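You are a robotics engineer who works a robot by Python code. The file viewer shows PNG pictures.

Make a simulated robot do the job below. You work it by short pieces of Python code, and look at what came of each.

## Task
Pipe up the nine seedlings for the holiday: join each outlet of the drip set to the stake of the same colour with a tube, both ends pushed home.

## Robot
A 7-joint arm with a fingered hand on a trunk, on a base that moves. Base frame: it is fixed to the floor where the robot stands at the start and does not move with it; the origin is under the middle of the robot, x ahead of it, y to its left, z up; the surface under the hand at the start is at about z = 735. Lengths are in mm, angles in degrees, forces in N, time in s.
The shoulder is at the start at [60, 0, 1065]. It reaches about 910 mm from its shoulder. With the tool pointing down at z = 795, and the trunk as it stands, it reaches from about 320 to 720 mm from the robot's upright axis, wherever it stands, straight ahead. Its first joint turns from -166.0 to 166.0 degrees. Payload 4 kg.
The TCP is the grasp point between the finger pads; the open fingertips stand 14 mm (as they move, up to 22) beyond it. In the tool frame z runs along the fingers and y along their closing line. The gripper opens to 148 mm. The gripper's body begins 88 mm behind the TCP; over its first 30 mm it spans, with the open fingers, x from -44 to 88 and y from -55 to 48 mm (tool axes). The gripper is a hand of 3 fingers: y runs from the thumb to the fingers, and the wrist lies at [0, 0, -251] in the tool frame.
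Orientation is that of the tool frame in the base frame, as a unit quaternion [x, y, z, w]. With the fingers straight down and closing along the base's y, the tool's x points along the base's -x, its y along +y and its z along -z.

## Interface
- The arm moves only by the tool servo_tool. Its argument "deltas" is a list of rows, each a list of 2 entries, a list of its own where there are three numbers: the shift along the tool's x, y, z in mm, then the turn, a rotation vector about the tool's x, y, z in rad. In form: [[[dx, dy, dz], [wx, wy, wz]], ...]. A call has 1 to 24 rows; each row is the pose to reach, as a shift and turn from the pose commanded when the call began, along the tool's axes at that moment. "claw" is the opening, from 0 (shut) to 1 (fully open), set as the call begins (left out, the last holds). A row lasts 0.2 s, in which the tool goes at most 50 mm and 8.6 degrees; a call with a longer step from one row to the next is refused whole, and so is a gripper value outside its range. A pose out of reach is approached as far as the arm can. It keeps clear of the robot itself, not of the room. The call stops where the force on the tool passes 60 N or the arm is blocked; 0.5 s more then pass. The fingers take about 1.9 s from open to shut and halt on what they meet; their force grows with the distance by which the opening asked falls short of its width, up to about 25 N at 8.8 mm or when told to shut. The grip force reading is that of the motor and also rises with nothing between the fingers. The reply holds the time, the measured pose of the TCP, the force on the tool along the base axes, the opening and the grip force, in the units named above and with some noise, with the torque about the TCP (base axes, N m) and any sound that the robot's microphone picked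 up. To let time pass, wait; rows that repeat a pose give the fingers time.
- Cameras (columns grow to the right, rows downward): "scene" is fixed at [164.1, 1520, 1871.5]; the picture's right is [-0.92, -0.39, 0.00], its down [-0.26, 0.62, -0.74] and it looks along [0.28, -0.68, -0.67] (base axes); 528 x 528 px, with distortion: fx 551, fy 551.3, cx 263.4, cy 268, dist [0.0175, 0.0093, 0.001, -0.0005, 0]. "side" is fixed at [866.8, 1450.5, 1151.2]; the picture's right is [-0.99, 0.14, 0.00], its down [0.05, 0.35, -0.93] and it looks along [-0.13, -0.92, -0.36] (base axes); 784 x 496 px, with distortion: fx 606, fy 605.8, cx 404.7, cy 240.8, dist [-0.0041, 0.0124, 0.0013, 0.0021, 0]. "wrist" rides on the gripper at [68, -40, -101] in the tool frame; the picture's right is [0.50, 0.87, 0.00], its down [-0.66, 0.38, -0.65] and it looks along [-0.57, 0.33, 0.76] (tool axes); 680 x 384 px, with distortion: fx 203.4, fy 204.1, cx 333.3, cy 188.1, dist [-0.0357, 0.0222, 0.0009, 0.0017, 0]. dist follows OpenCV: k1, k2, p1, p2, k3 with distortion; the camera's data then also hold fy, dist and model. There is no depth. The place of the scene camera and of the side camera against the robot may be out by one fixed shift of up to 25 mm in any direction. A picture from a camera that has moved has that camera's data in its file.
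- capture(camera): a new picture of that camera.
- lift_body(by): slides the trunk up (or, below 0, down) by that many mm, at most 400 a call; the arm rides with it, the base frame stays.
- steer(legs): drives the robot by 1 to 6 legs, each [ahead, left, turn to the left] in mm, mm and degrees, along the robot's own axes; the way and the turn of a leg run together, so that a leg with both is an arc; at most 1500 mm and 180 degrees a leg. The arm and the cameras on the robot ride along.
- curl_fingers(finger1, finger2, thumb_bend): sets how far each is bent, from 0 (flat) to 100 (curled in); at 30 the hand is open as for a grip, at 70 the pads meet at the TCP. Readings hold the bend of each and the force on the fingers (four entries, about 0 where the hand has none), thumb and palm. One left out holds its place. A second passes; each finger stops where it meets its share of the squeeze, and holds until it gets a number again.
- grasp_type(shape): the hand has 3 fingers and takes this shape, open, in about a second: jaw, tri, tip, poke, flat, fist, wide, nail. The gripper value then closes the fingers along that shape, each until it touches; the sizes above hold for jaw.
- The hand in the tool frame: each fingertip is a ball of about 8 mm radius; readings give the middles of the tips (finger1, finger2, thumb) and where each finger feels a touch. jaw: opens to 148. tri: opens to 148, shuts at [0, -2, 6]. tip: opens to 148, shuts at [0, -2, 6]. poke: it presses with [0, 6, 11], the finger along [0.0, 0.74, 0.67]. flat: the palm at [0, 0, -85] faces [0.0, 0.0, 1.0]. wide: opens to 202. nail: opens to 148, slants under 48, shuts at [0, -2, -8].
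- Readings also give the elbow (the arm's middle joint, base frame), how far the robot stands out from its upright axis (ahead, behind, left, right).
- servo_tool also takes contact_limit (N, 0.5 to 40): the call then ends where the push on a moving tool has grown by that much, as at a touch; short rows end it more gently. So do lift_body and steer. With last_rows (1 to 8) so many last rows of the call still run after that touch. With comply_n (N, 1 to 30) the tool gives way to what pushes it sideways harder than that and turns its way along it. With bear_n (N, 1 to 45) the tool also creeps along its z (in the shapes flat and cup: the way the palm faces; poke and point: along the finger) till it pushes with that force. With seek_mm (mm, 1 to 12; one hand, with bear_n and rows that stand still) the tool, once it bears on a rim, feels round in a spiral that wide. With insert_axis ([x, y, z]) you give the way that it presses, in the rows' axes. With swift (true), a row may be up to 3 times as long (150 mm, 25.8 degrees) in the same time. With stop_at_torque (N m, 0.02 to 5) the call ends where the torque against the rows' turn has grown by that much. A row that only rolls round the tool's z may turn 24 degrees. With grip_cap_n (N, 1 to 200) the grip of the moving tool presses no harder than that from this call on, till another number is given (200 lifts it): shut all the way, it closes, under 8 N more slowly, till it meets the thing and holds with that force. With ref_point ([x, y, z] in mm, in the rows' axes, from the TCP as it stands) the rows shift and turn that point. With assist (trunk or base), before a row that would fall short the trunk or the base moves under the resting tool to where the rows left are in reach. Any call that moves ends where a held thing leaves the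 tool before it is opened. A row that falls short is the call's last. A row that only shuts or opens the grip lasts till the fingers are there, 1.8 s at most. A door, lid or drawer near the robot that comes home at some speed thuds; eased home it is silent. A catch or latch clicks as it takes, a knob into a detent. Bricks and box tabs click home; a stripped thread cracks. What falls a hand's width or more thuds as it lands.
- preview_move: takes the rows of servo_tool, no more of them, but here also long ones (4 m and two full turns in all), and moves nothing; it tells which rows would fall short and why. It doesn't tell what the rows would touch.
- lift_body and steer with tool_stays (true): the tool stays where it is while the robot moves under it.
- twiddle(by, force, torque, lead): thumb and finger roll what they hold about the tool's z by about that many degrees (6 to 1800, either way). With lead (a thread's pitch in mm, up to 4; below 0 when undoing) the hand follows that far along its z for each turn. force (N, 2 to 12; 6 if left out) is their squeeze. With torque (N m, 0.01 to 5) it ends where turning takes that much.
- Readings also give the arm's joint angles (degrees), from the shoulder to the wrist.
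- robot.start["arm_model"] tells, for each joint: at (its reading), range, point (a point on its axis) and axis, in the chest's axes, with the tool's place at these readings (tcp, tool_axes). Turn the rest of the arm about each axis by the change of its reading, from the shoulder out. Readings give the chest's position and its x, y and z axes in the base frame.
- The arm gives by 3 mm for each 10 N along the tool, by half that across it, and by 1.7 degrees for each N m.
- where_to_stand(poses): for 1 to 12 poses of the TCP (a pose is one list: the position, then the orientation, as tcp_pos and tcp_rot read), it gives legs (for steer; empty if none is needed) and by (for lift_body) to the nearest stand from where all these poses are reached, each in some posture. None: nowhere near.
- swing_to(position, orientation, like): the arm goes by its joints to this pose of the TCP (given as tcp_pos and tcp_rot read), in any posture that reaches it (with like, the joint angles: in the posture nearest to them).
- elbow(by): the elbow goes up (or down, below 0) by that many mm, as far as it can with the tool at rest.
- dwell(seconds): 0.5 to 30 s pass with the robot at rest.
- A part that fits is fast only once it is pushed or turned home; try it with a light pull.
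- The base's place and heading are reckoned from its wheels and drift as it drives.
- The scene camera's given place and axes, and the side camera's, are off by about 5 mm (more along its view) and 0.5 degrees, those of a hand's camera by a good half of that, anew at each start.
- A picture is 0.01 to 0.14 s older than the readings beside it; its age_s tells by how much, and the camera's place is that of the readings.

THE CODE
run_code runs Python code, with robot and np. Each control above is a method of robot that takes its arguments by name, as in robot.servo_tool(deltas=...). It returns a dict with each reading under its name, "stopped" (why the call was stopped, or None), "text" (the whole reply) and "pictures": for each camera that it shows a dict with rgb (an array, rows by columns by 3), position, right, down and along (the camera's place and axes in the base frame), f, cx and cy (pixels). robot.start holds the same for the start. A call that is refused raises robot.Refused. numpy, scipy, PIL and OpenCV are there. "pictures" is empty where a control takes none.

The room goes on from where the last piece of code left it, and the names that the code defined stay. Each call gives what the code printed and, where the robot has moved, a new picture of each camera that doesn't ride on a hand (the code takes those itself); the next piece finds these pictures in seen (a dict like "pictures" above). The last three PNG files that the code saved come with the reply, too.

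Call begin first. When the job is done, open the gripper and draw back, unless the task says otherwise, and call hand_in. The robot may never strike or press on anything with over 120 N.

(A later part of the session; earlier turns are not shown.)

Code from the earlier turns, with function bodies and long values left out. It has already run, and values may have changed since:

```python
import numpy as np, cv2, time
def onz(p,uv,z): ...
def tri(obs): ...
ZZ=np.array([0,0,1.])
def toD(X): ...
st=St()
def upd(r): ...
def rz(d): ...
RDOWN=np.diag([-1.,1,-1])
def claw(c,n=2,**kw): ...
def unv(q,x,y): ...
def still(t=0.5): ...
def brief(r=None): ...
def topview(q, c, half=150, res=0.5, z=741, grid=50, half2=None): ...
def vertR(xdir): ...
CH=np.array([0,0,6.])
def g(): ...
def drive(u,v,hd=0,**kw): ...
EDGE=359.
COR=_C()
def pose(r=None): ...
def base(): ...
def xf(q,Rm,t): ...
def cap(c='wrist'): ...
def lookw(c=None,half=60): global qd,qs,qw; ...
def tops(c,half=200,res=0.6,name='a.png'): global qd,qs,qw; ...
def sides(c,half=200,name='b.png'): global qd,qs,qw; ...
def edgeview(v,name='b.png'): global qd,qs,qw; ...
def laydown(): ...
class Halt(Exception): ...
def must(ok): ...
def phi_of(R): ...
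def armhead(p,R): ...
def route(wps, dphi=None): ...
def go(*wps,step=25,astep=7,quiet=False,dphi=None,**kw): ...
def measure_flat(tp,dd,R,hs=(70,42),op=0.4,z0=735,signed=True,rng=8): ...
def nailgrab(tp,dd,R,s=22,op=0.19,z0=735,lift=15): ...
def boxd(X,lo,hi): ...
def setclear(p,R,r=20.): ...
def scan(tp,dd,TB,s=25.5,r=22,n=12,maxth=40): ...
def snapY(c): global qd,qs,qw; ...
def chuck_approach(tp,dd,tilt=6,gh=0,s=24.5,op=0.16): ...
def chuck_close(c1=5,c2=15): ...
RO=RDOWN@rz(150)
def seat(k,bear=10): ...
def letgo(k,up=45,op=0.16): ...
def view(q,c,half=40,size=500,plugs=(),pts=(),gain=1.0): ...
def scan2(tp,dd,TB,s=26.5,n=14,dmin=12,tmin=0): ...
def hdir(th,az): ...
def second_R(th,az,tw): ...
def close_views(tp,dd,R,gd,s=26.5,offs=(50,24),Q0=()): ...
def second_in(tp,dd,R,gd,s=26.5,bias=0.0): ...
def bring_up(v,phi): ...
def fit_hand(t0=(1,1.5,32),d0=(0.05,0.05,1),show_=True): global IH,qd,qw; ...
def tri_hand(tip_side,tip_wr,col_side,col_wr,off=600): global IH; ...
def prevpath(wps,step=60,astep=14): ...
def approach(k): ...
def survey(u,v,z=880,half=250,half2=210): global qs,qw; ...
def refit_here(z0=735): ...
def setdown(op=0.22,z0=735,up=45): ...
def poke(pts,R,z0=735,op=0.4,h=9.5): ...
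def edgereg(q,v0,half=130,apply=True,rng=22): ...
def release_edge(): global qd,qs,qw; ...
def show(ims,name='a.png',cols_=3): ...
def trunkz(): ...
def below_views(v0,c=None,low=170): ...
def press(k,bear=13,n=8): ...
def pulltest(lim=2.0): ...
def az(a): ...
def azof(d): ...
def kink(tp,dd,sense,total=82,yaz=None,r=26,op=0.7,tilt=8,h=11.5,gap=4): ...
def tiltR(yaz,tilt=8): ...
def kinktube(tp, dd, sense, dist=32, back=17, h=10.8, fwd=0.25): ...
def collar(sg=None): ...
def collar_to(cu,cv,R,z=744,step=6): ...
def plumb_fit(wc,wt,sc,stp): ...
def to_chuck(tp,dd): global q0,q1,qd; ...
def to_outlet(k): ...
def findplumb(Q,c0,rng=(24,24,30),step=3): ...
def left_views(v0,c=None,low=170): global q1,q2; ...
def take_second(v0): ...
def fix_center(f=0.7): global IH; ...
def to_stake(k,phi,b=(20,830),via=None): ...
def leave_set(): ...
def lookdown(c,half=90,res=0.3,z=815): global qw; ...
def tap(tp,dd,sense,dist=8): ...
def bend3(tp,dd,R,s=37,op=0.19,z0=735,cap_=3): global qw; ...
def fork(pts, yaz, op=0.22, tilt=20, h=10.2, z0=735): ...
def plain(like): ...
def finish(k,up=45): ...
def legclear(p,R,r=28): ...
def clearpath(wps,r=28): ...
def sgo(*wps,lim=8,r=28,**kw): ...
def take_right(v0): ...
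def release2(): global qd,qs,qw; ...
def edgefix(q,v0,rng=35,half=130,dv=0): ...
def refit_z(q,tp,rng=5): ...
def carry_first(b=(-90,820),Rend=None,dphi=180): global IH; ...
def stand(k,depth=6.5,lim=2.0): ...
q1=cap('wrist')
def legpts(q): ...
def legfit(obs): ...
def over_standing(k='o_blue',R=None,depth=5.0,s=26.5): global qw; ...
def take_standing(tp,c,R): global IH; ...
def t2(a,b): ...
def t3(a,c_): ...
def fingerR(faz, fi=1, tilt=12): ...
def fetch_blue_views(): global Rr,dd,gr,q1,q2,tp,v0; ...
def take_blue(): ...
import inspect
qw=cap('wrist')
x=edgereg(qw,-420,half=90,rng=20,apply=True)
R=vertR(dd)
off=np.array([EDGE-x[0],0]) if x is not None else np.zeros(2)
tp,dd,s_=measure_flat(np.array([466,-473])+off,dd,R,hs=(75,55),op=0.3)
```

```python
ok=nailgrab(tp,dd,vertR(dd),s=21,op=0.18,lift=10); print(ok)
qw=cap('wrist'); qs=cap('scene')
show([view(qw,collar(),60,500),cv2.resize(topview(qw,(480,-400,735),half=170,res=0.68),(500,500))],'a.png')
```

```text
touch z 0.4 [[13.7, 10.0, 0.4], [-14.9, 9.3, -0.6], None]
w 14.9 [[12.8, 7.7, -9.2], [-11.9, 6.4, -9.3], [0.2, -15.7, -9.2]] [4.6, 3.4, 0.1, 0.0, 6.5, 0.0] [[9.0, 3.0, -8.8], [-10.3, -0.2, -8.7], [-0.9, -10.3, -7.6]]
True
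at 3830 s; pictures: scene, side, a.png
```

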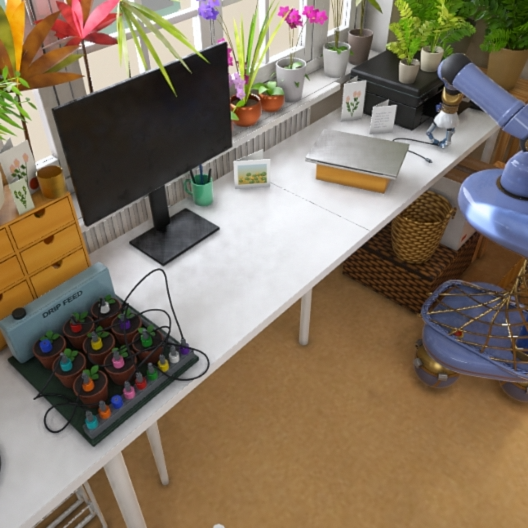

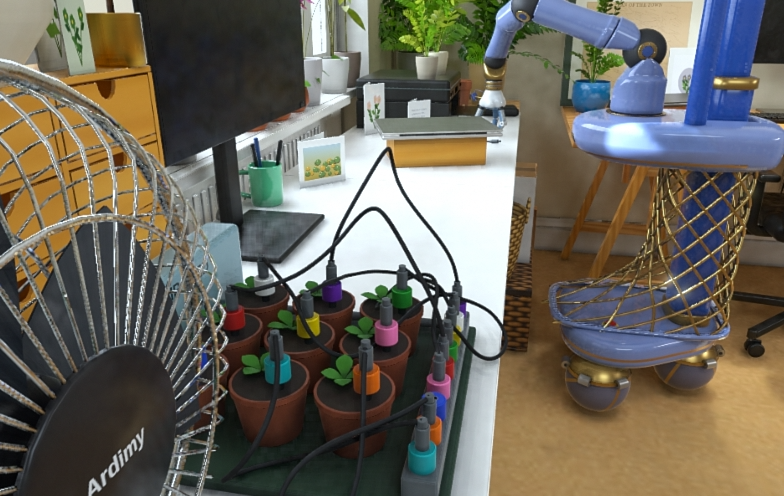

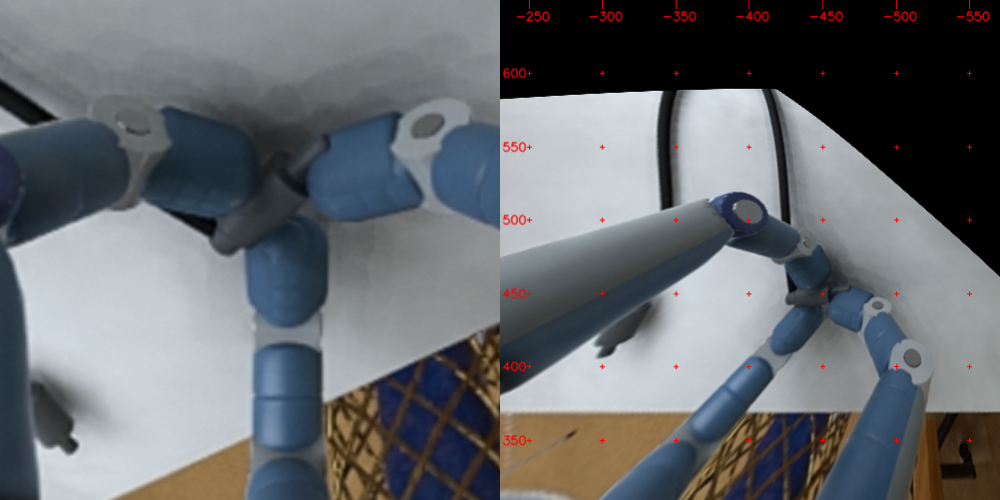

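```python
R=RDOWN@rz(272)
collar_to(400,-455,R); collar_to(355,-452,R)
g()
qw=cap('wrist'); qs=cap('scene'); qd=cap('side')
show([cv2.resize(topview(qw,(430,-400,735),half=170,res=0.68),(500,500)),view(qs,(450,-400,735),170,500)],'a.png')
```

```text
collar [ 401.4 -453.3  751.2]
collar [ 354.6 -451.2  752.7]
w 14.5 [[12.8, 7.7, -9.2], [-12.5, 6.1, -8.2], [0.2, -15.7, -9.2]] [4.5, 3.3] 6.6
at 3835 s; pictures: scene, side, a.png
```

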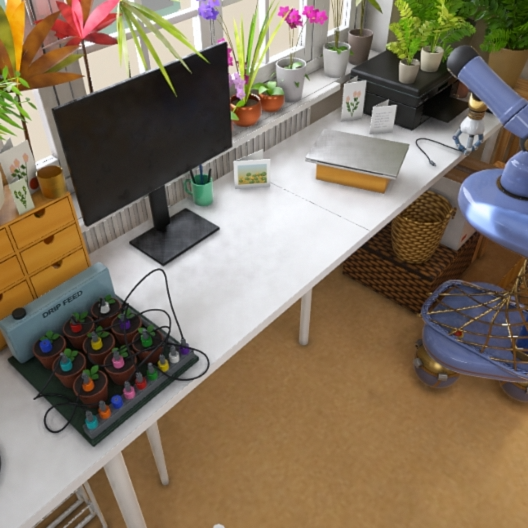

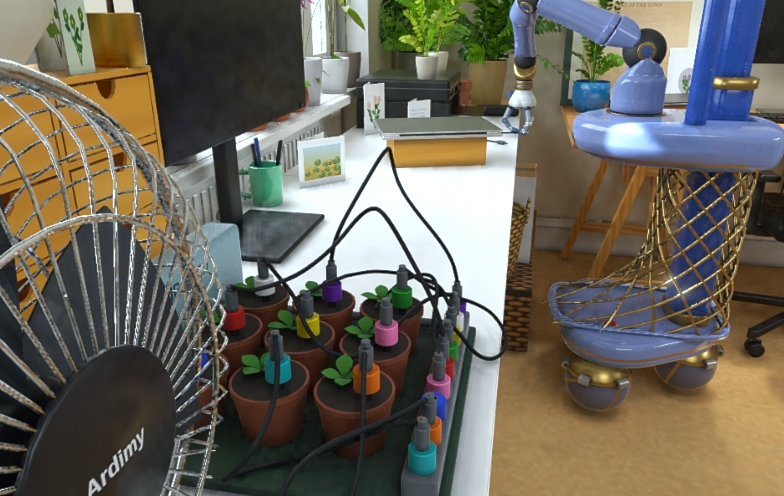

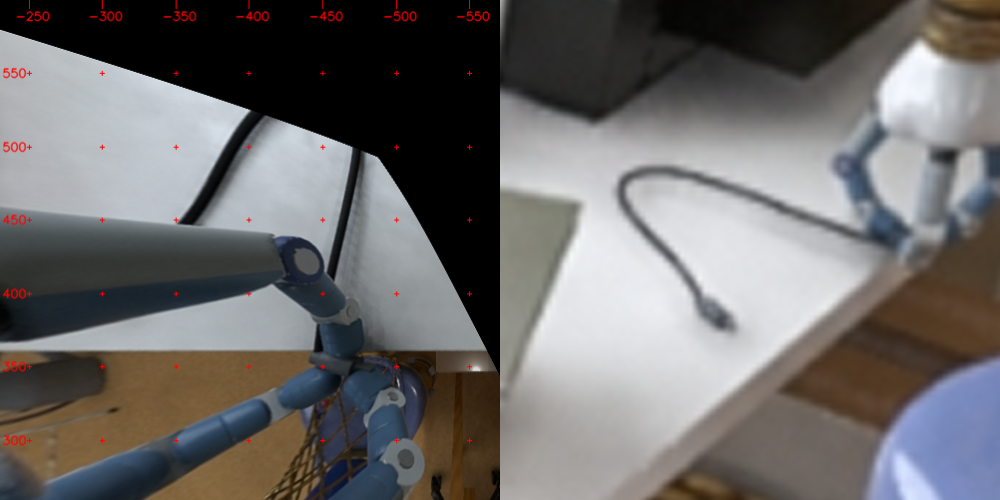

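```python
for nm,px in (('Acollar',(700-500,298)),('Atip',(732-500,328)),('bend',(622-500,182))):
    print(nm,onz(qs,unv(qs,*px),742))
```

```text
Acollar [ 438.9 -311.8  742. ]
Atip [ 404.2 -291.8  742. ]
bend [ 558.3 -414.5  742. ]
at 3835 s; pictures: none, as the robot has not moved
```

```python
collar_to(317,-432,R)
g(); still(0.8)
qw=cap('wrist'); qs=cap('scene'); qd=cap('side')
show([cv2.resize(topview(qw,(400,-400,735),half=170,res=0.68),(500,500)),view(qs,(450,-400,735),170,500),view(qd,(400,-400,735),120,500)],'a.png')
```

```text
collar [ 318.1 -433.8  752.1]
w 14.2 [[11.8, 6.6, -8.0], [-12.5, 6.1, -8.2], [0.2, -15.7, -9.2]] [4.3, 3.6] 6.6
at 3838 s; pictures: scene, side, a.png
```

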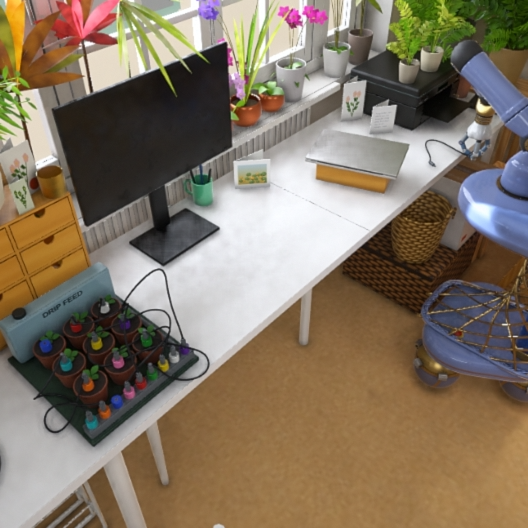

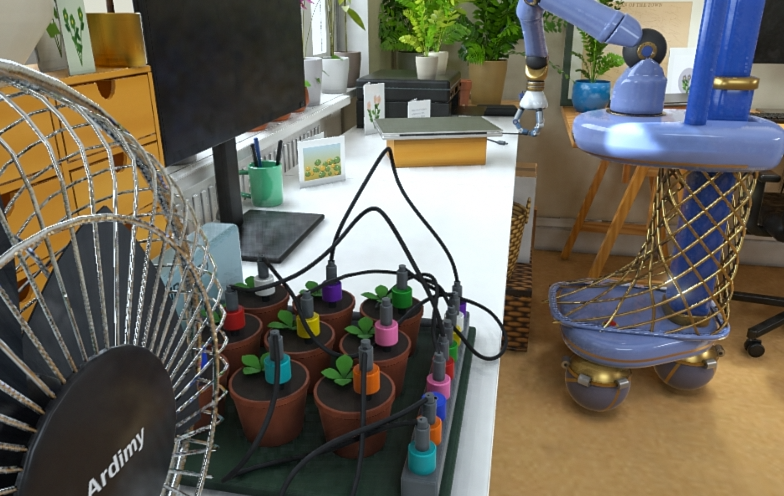

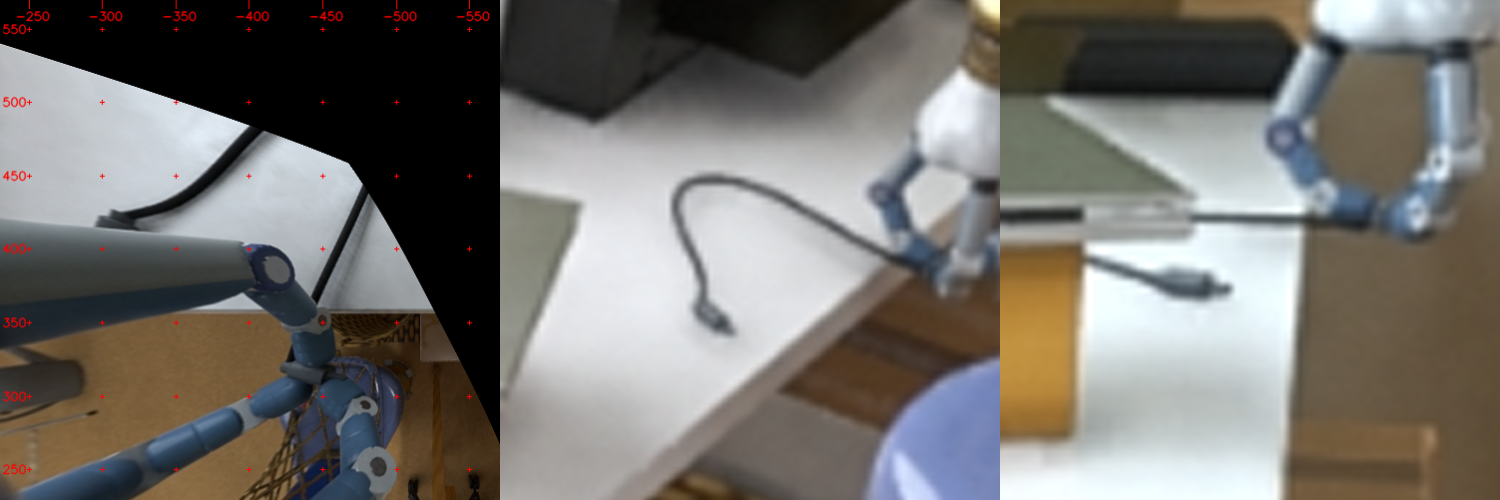

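```python
collar_to(321,-434,R,z=739,step=3); release2(); q0=qw
```

```text
collar [ 321.  -434.8  746.9]
at 3842 s; pictures: scene, side, b.png
```

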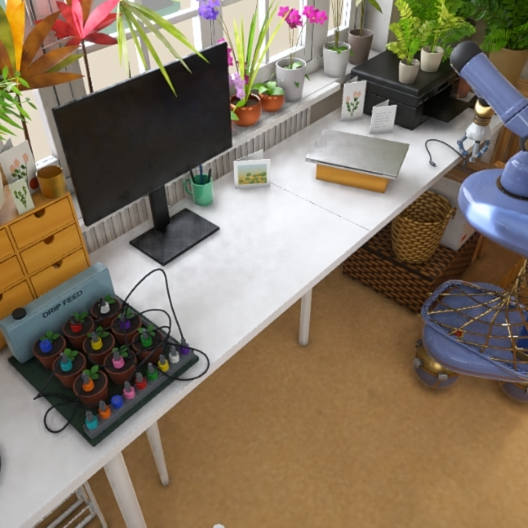

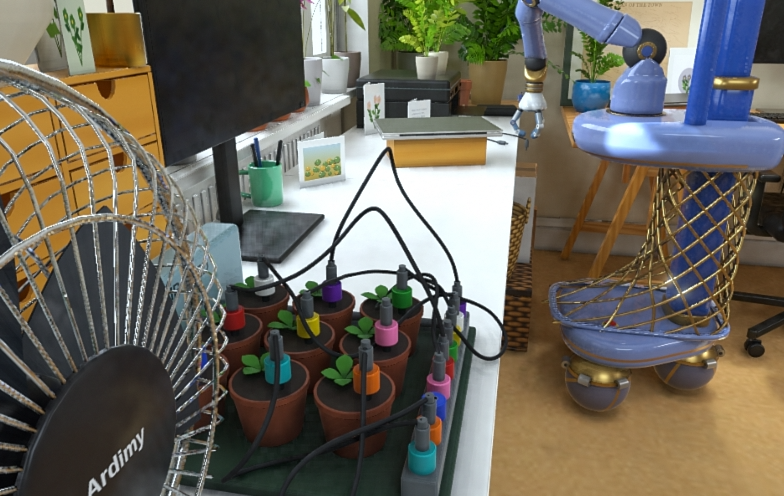

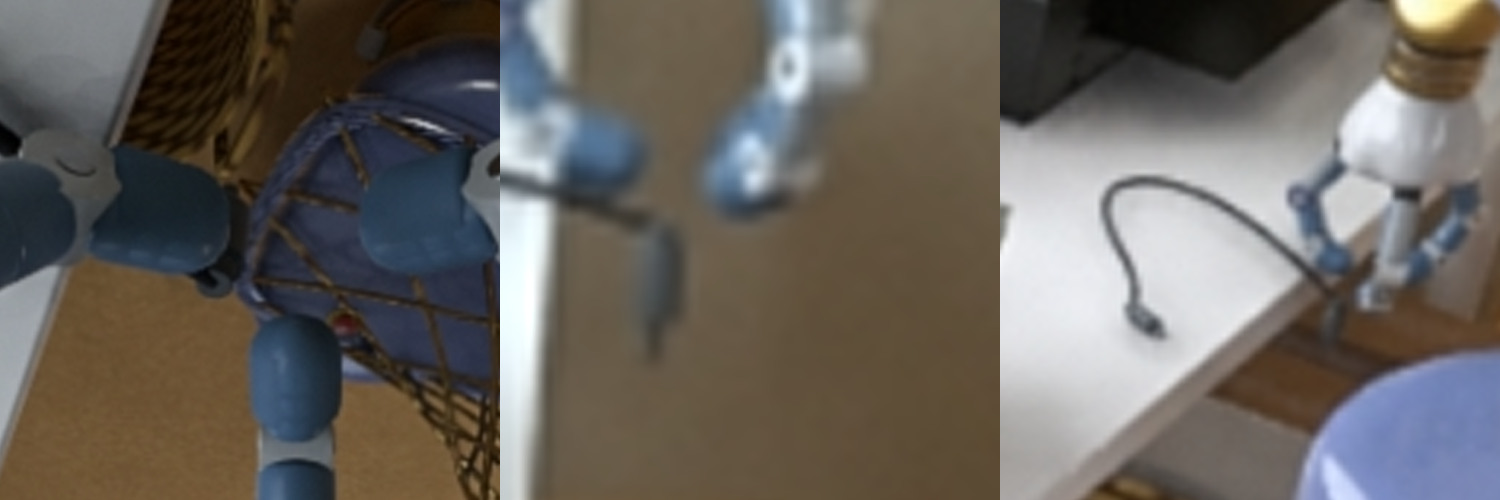

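```python
Xc=onz(q0,unv(q0,213,283),731); print(Xc)
tp=Xc-ZZ*38.8; tp,dd=to_chuck(tp,-ZZ*1.0); print(tp,dd)
tp2=refit_z(q1,tp); print(tp2)
print(brief() if False else st.r['joints'] if 'joints' in st.r else list(st.r.keys()))
```

```text
[ 327.5 -430.4  731. ]
t 3849.4 p [ 321.7 -430.5  797. ] F [-0.2 -0.3  0.4] w 43.8 0.1 J [-10, 59, -70, 120, 70, 59, 142] []
[ 326.9 -429.7  693.8] [ 0.  0. -1.] 1.1856254831213233
[ 326.9 -429.7  693.8] [ 0.  0. -1.]
refit [1.7 0.5 0. ]
[ 327.4 -429.7  693.8]
['stopped', 'text', 'time_s', 'tcp_pos', 'tcp_rot', 'contact_force', 'mean force', 'moment', 'gripper_width', 'gripper_force', 'shape', 'bend', 'finger forces', 'fingertips', 'joint angles', 'elbow', 'trunk travel left (down, up)', 'robot x, y, heading', 'stands out', 'chest position', 'chest axes', 'pictures']
at 3850 s; pictures: scene, side, a.png
```

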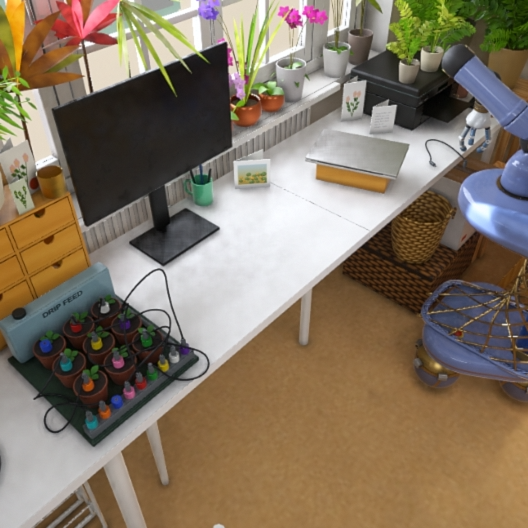

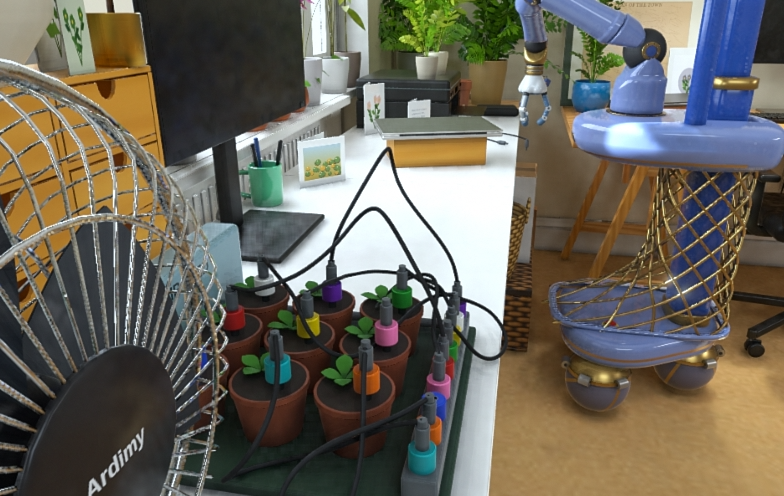

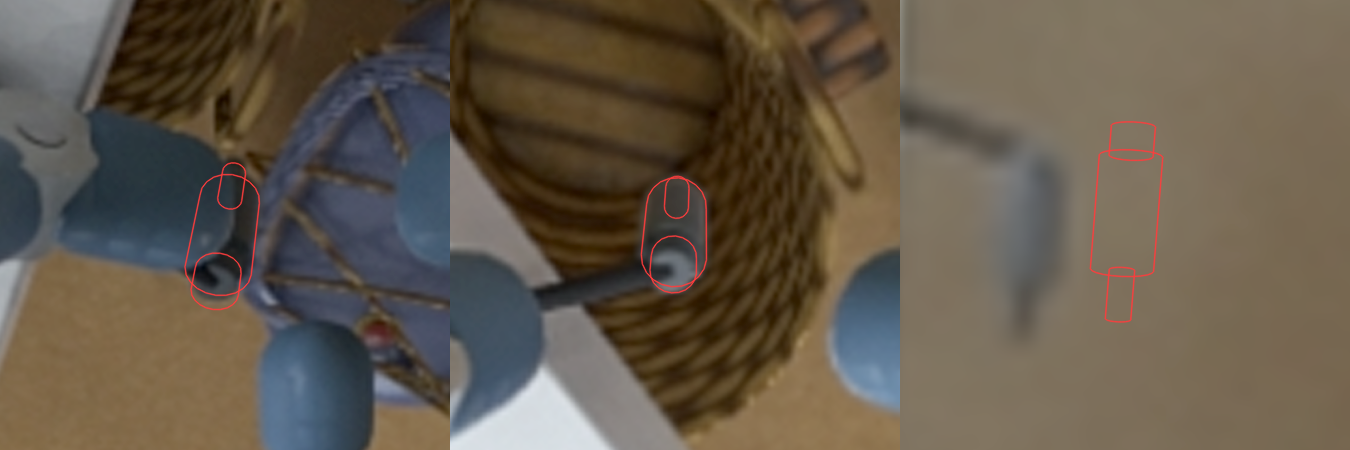

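```python
X=tri([(q0,unv(q0,214,277)),(q1,unv(q1,224,267))]); print(X)
print(onz(q1,unv(q1,224,267),731))
for z in (728,730,732,734): print(z,onz(q0,unv(q0,214,277),z),onz(q1,unv(q1,224,267),z))
```

```text
(array([ 327.2, -428.7,  728.1]), [array([-0.3,  0.2]), array([ 0. , -0.3])])
[ 326.6 -429.6  731. ]
728 [ 327.1 -428.9  728. ] [ 327.5 -428.4  728. ]
730 [ 327.5 -430.6  730. ] [ 326.9 -429.2  730. ]
732 [ 328.  -432.4  732. ] [ 326.3 -430.1  732. ]
734 [ 328.4 -434.1  734. ] [ 325.8 -430.9  734. ]
at 3850 s; pictures: none, as the robot has not moved
```

```python
tp=np.array([327.2,-428.9,690.7]); dd=-ZZ*1.0
Rc=chuck_approach(tp,dd,tilt=9,gh=-12,s=26.5,op=0.145)
still(0.6); qw=cap('wrist'); qd=cap('side'); qs=cap('scene')
show([view(qw,tp+ZZ*22,45,500,plugs=[(tp,dd)],gain=1.3),view(qd,tp+ZZ*22+np.array([18,0,0]),60,500),view(qs,tp+np.array([95,0,35]),170,500)],'a.png')
print(st.r.get('touch'),st.r['joint angles'])
```

```text
err [ 0.1 -0.8 -1.8]
Traceback (most recent call last):
  File "code420", line 3, in <module>
    still(0.6); qw=cap('wrist'); qd=cap('side'); qs=cap('scene')
                   ~~~^^^^^^^^^
  File "code90", line 17, in cap
    return fixcam(xf(q,COR.R,COR.t))
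  File "code11", line 8, in fixcam
    R=Rc(q); o=dict(q)
TypeError: 'numpy.ndarray' object is not callable
at 3859 s; pictures: scene, side
```

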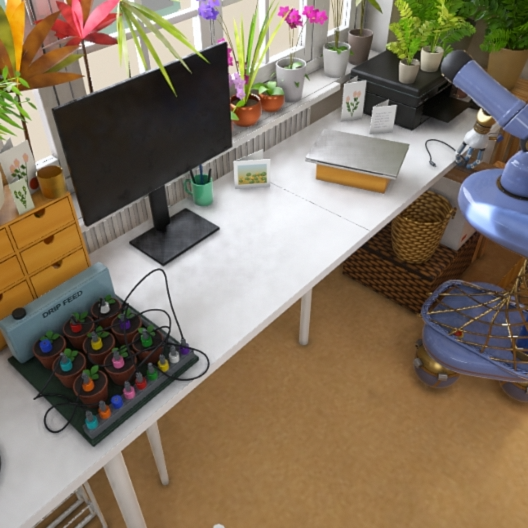

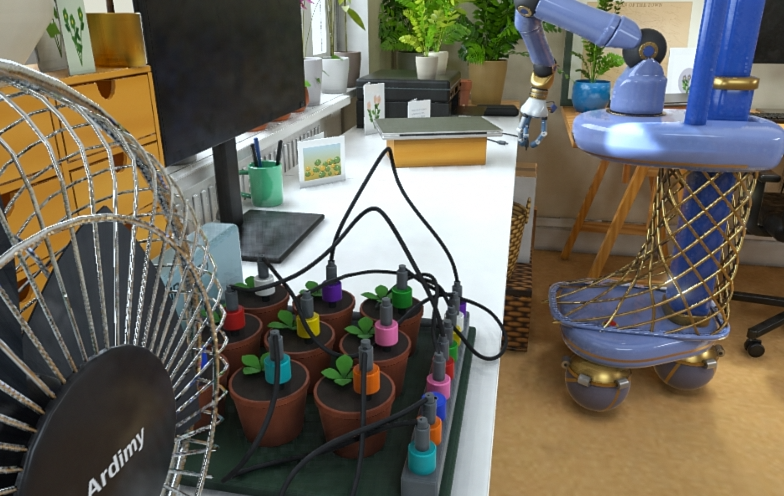

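```python
def Rc(p):
    M=np.array([p['right'],p['down'],p['along']],float)
    U,_,Vt=np.linalg.svd(M); return U@Vt
still(0.6); qw=cap('wrist'); qd=cap('side'); qs=cap('scene')
show([view(qw,tp+ZZ*22,45,500,plugs=[(tp,dd)],gain=1.3),view(qd,tp+ZZ*22+np.array([18,0,0]),60,500),view(qs,tp+np.array([95,0,35]),170,500)],'a.png')
print(st.r.get('touch'),st.r['joint angles']); p_,R_=pose(); print(p_+R_@CH, CH, R_.T@(tp+ZZ*26.5-p_))
```

```text
None [-1.9, 63.8, -58.6, 124.3, 92.6, 54.4, 134.9]
[ 326.8 -428.2  718.7] [0. 0. 6.] [ 0.  -0.7  7.5]
at 3860 s; pictures: scene, side, a.png
```

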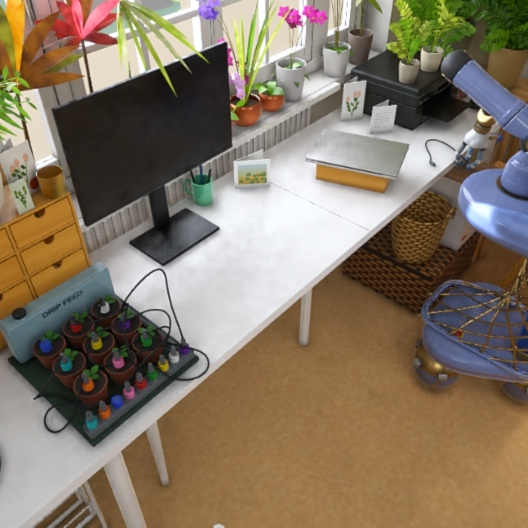

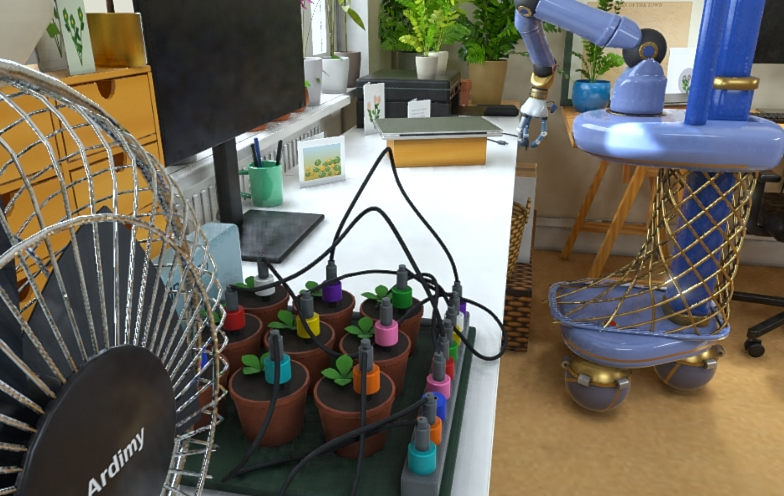

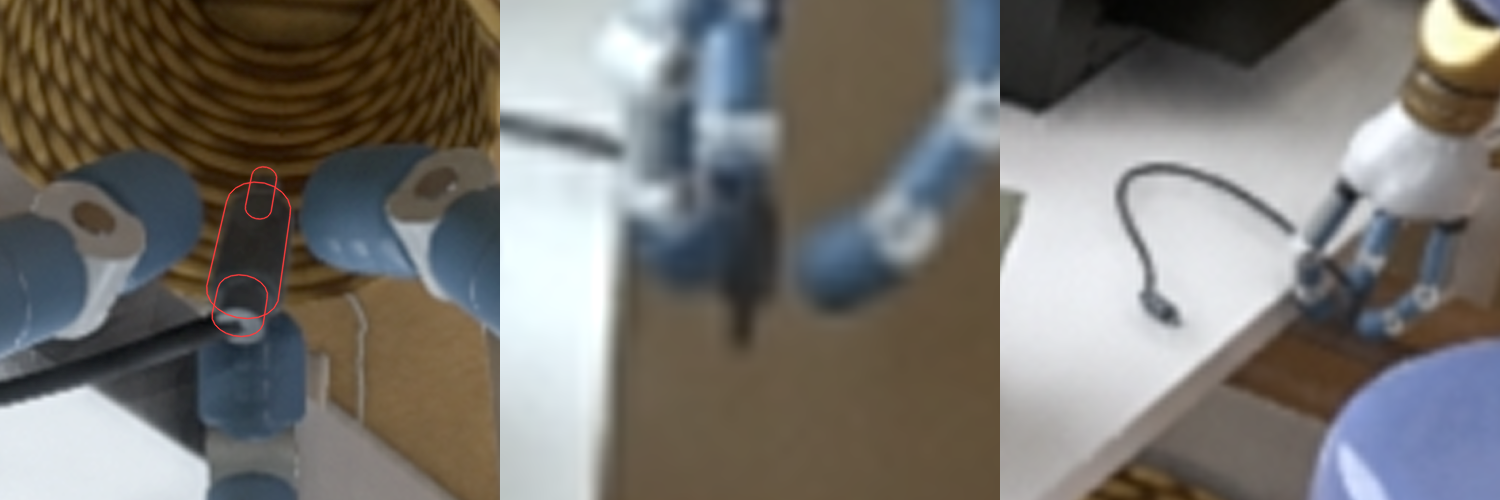

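```python
chuck_close()
qw=cap('wrist'); p_,R_=pose()
go((p_+ZZ*40,R_),step=8,quiet=True); g(); still(0.6)
q2_=cap('wrist'); qd=cap('side'); qs=cap('scene'); p_,R_=pose(); c_=p_+R_@CH
show([view(qw,tp+ZZ*22,45,500,gain=1.3),view(q2_,c_,45,500,gain=1.3),view(qd,c_+np.array([18,0,0]),60,500)],'a.png')
```

```text
w 9.2 [[11.6, 7.0, 4.7], [-10.9, 6.9, 4.8], [-0.5, -11.1, 5.9]] [3.8, 4.0] 4.1
w 9.8 [[11.1, 6.1, 5.0], [-10.1, 6.5, 5.4], [-0.1, -9.8, 5.2]] [13.5, 13.0] 13.3
[[5.2, 3.9, 5.8], [-5.6, 4.2, 5.2], [-0.6, -5.4, 5.0]]
w 9.8 [[11.1, 6.1, 5.0], [-10.1, 6.5, 5.4], [-0.1, -9.8, 5.2]] [13.5, 13.0] 13.3
at 3865 s; pictures: scene, side, a.png
```

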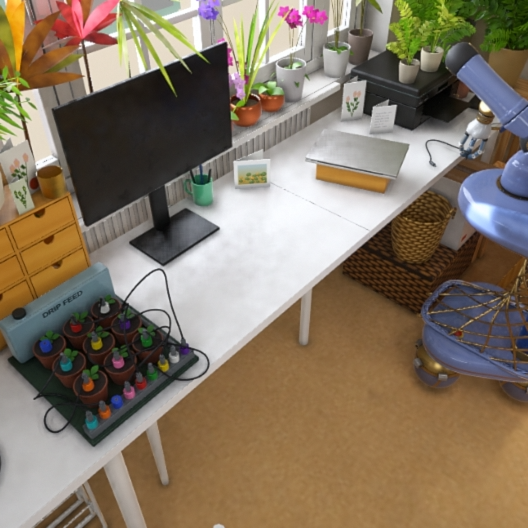

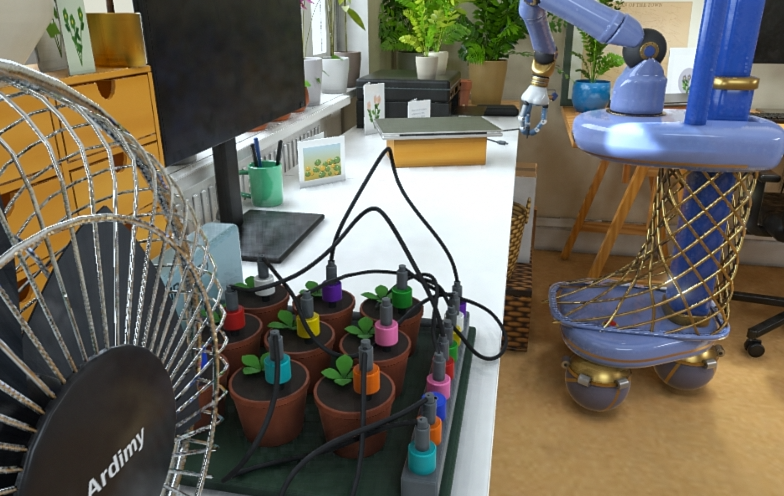

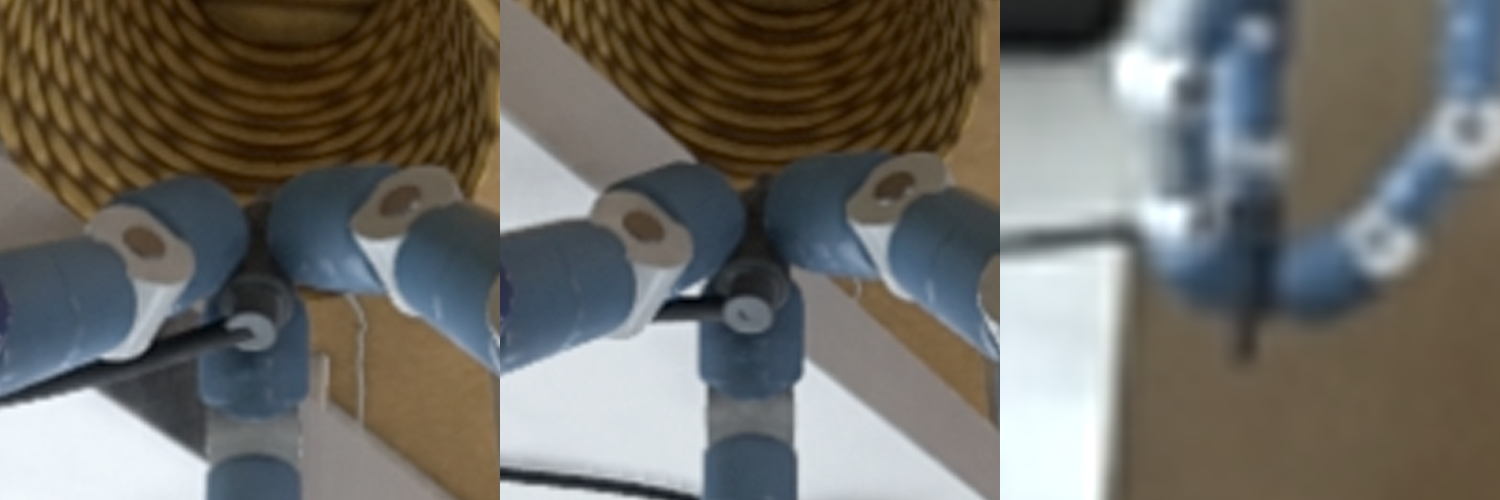

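```python
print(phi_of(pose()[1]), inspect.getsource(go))
go(((360,-390,950),RDOWN@rz(310)),step=12,quiet=True); g()
go(((345,-370,1160),RDOWN@rz(290)),step=12); g(); still(1.0)
qd=cap('side'); qs=cap('scene')
show([view(qd,(350,-370,950),260,600),view(qs,(350,-370,950),260,600)],'a.png')
```

```text
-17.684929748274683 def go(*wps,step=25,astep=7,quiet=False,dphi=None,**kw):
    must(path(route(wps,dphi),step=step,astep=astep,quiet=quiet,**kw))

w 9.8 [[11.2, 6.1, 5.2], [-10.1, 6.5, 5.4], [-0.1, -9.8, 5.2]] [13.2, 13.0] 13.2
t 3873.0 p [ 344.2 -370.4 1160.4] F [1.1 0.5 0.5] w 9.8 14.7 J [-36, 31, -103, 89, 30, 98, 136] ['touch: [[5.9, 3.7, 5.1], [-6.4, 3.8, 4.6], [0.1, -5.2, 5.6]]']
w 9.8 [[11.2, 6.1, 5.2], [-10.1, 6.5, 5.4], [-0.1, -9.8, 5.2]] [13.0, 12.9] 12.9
at 3875 s; pictures: scene, side, a.png
```

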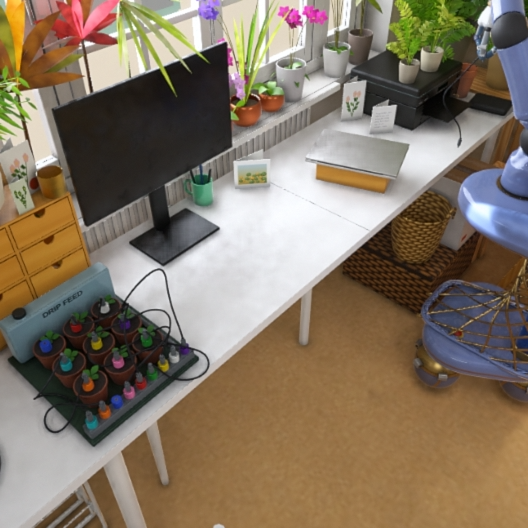

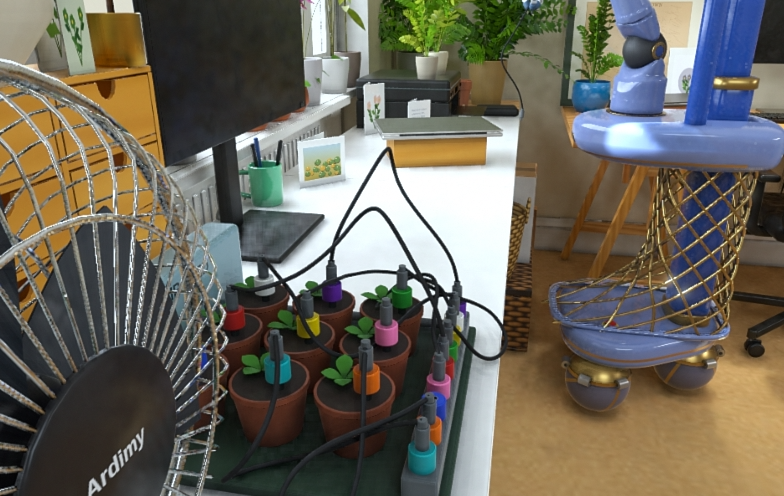

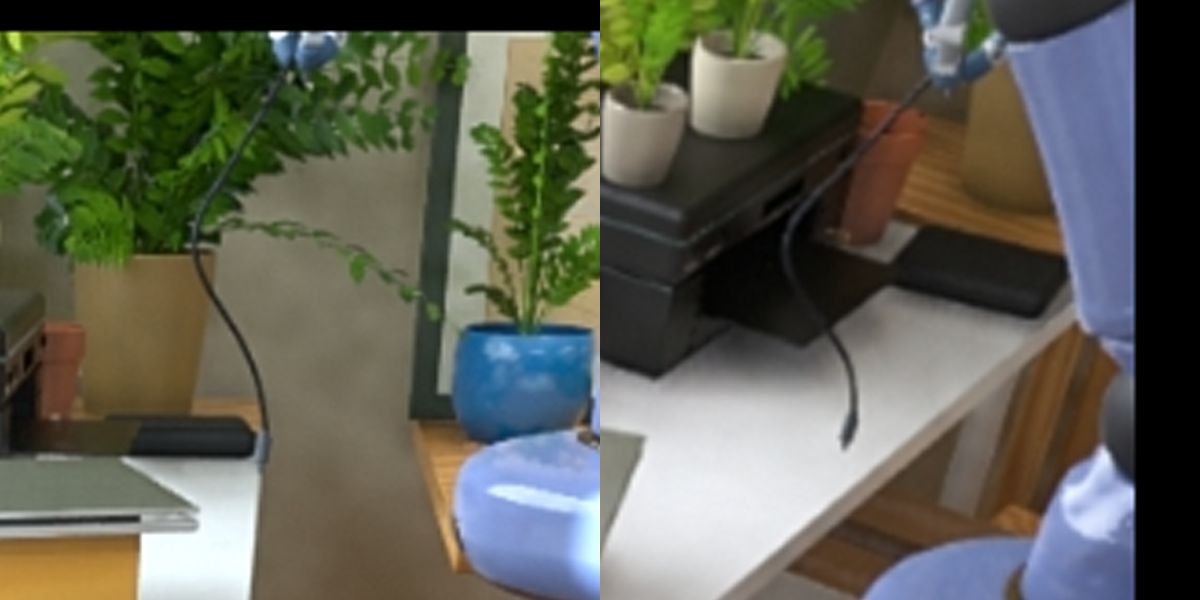

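```python
print(phi_of(RO))
go(((320,-300,1165),RO),dphi=-140,step=12); g()
go(((305,-130,1165),RO),step=12); g(); still(1.0)
qd=cap('side'); qs=cap('scene')
show([view(qd,(330,-130,950),260,600),view(qs,(330,-130,950),260,600)],'a.png'); print(base())
```

```text
150.0
t 3880.7 p [ 319.3 -300.2 1165.9] F [-0.1  0.2 -0.1] w 9.8 15.6 J [-87, 15, -127, 98, 12, 91, 21] ['touch: [[5.6, 3.2, 5.1], [-5.7, 4.1, 5.5], [-0.4, -4.4, 4.7]]']
w 9.8 [[11.2, 6.1, 5.2], [-10.1, 6.5, 5.4], [-0.1, -9.8, 5.2]] [13.0, 12.9] 12.8
t 3884.3 p [ 305.3 -129.7 1163.6] F [0.4 0.3 0.2] w 9.8 15.0 J [-99, 37, -130, 104, 28, 100, 28] ['touch: [[5.5, 4.1, 5.3], [-6.0, 4.6, 4.9], [-0.2, -4.2, 4.5]]']
w 9.8 [[11.2, 6.1, 5.2], [-10.1, 6.5, 5.4], [-0.1, -9.8, 5.2]] [13.0, 12.9] 12.7
(-30.14507743037009, -165.92546410572868, 1.212122552820194)
at 3886 s; pictures: scene, side, a.png
```

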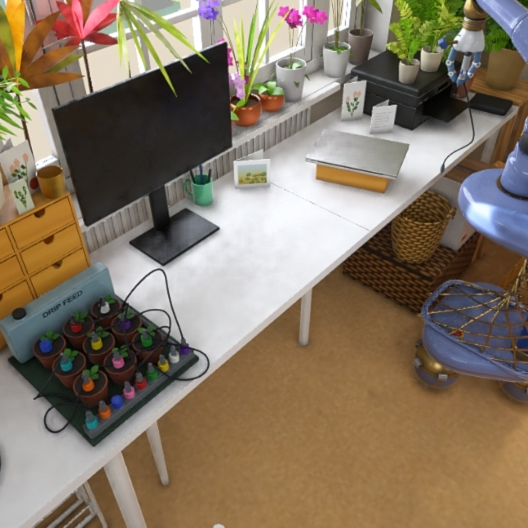

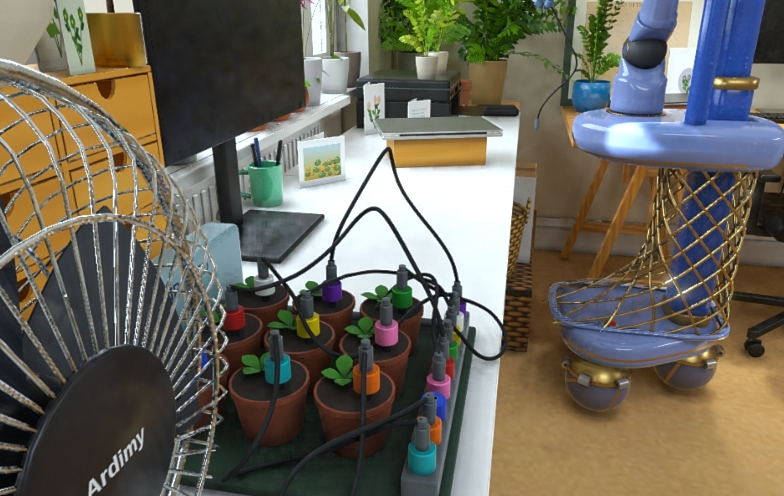

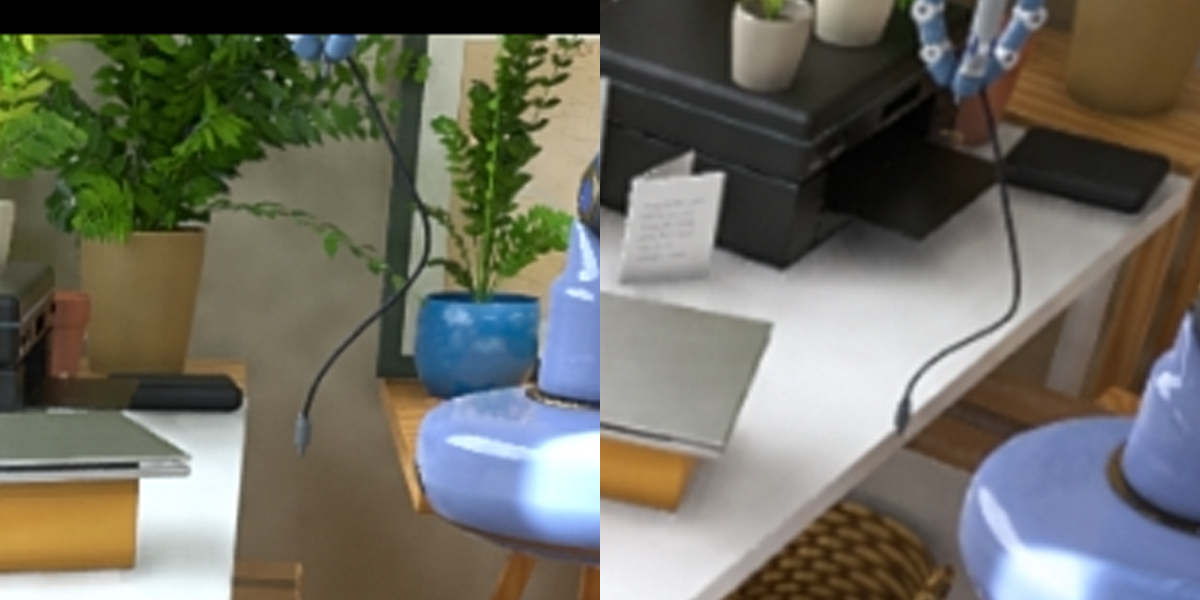

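```python
drive(-85,400); g(); drive(-85,845); g()
go(((290,920,1100),RO),((290,920,930),RO),step=15); g(); still(1.0)
```

```text
base [-78.3 389.7   0.4] t 3892.9 p [ 251.9  425.1 1161.9] F [-0.   0.7 -0.2] w 9.8 15.4 J [-99, 37, -130, 104, 28, 100, 28] ['touch: [[5.6, 3.6, 4.9], [-5.9, 5.2, 5.2], [0.6, -5.3, 5.2]]']
w 9.8 [[11.2, 6.1, 5.2], [-10.1, 6.5, 5.4], [-0.1, -9.8, 5.2]] [13.0, 13.0] 12.7
base [-83.6 837.7   1. ] t 3896.7 p [ 245.3  875.  1162.7] F [ 0.2 -0.2 -0.5] w 9.8 15.3 J [-99, 37, -130, 105, 28, 100, 28] ['touch: [[6.7, 4.3, 5.0], [-6.6, 3.8, 5.2], [-0.6, -4.9, 5.6]]']
w 9.8 [[11.2, 6.1, 5.2], [-10.1, 6.5, 5.4], [-0.1, -9.8, 5.2]] [13.0, 12.9] 12.7
t 3900.9 p [291.  918.7 929.9] F [ 0.5 -1.1  0.4] w 9.8 15.0 J [-86, 43, -95, 128, 48, 66, 26] ['touch: [[7.1, 3.9, 5.1], [-5.0, 4.4, 5.0], [0.0, -5.3, 5.4]]']
w 9.8 [[10.1, 5.0, 4.8], [-10.1, 6.5, 5.4], [-0.1, -9.8, 5.2]] [13.0, 12.9] 12.4
at 3902 s; pictures: scene, side
```

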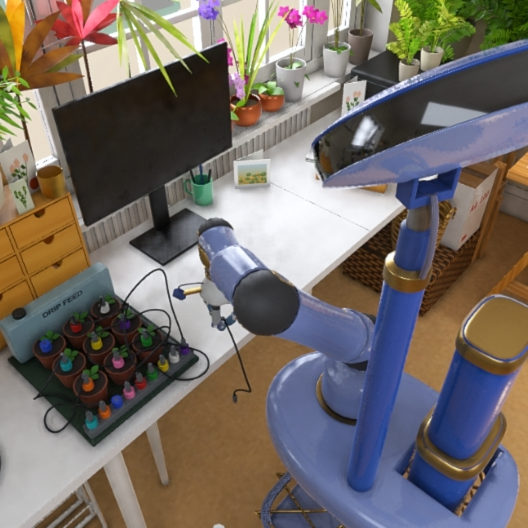

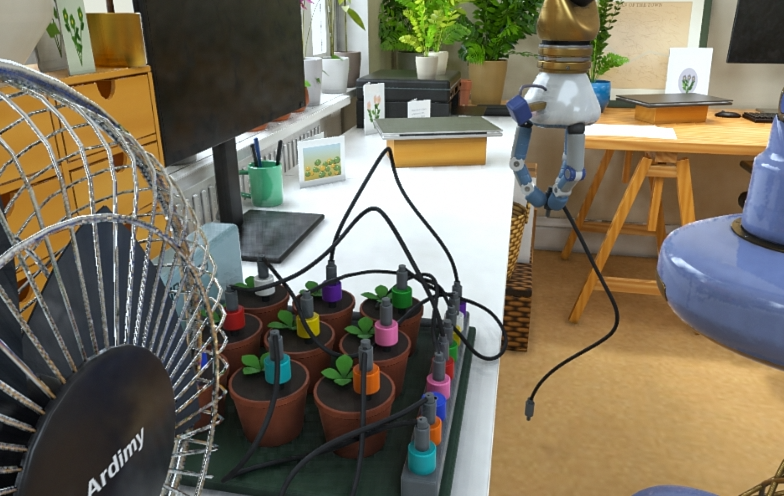

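```python
fit_hand((1,1,32),(0,0,1))
x=edgereg(qw,880,half=100,rng=35,apply=False)
```

```text
edge at 340.2 slope -0.36 deg, n=77, inside False, span 182
at 3905 s; pictures: scene, side, a.png
```

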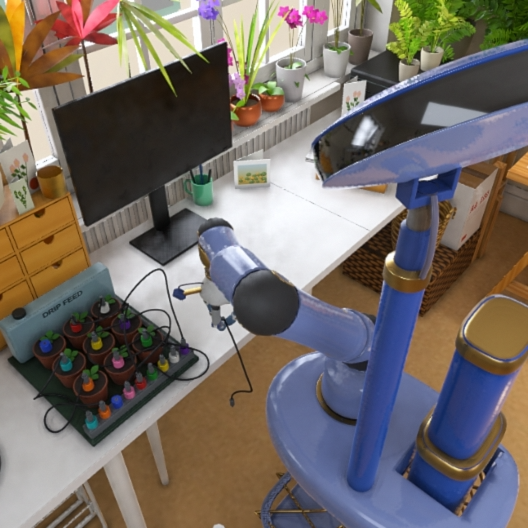

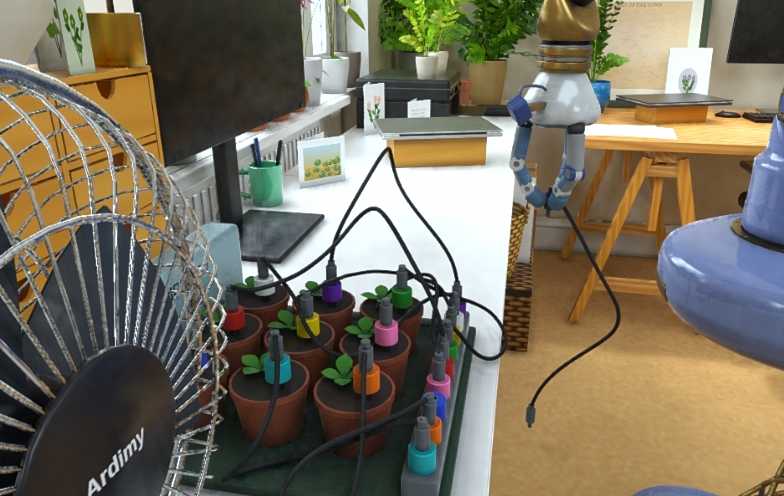

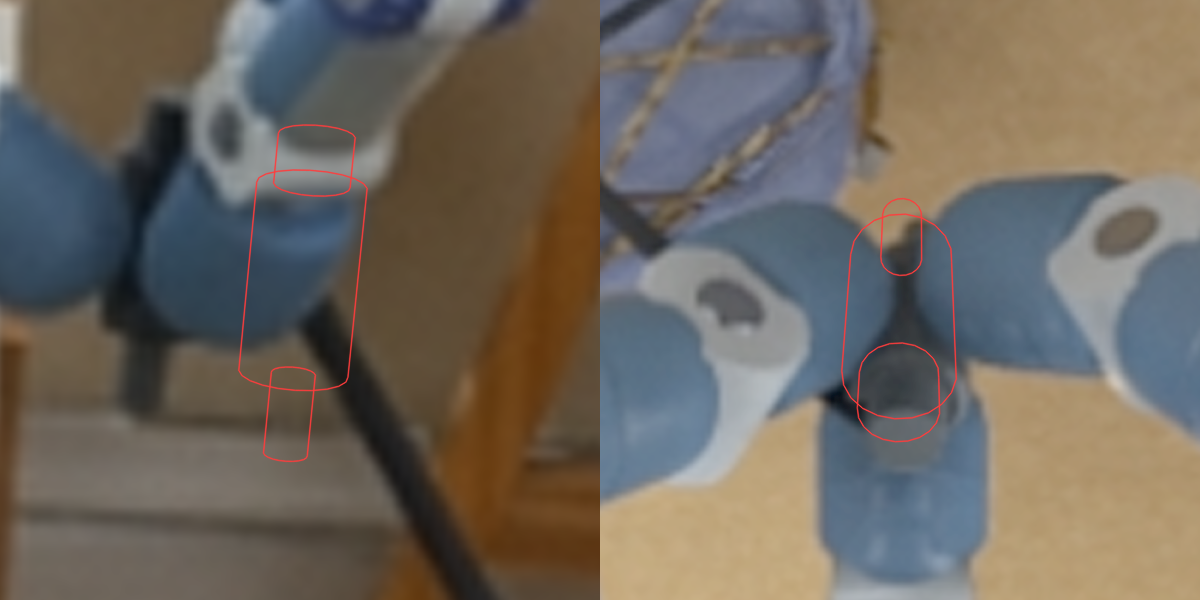

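```python
COR.t=COR.t+np.array([18,0,0.])
fit_hand((1,1,28.5),(0,0,1))
```

```text
at 3905 s; pictures: scene, side, a.png
```

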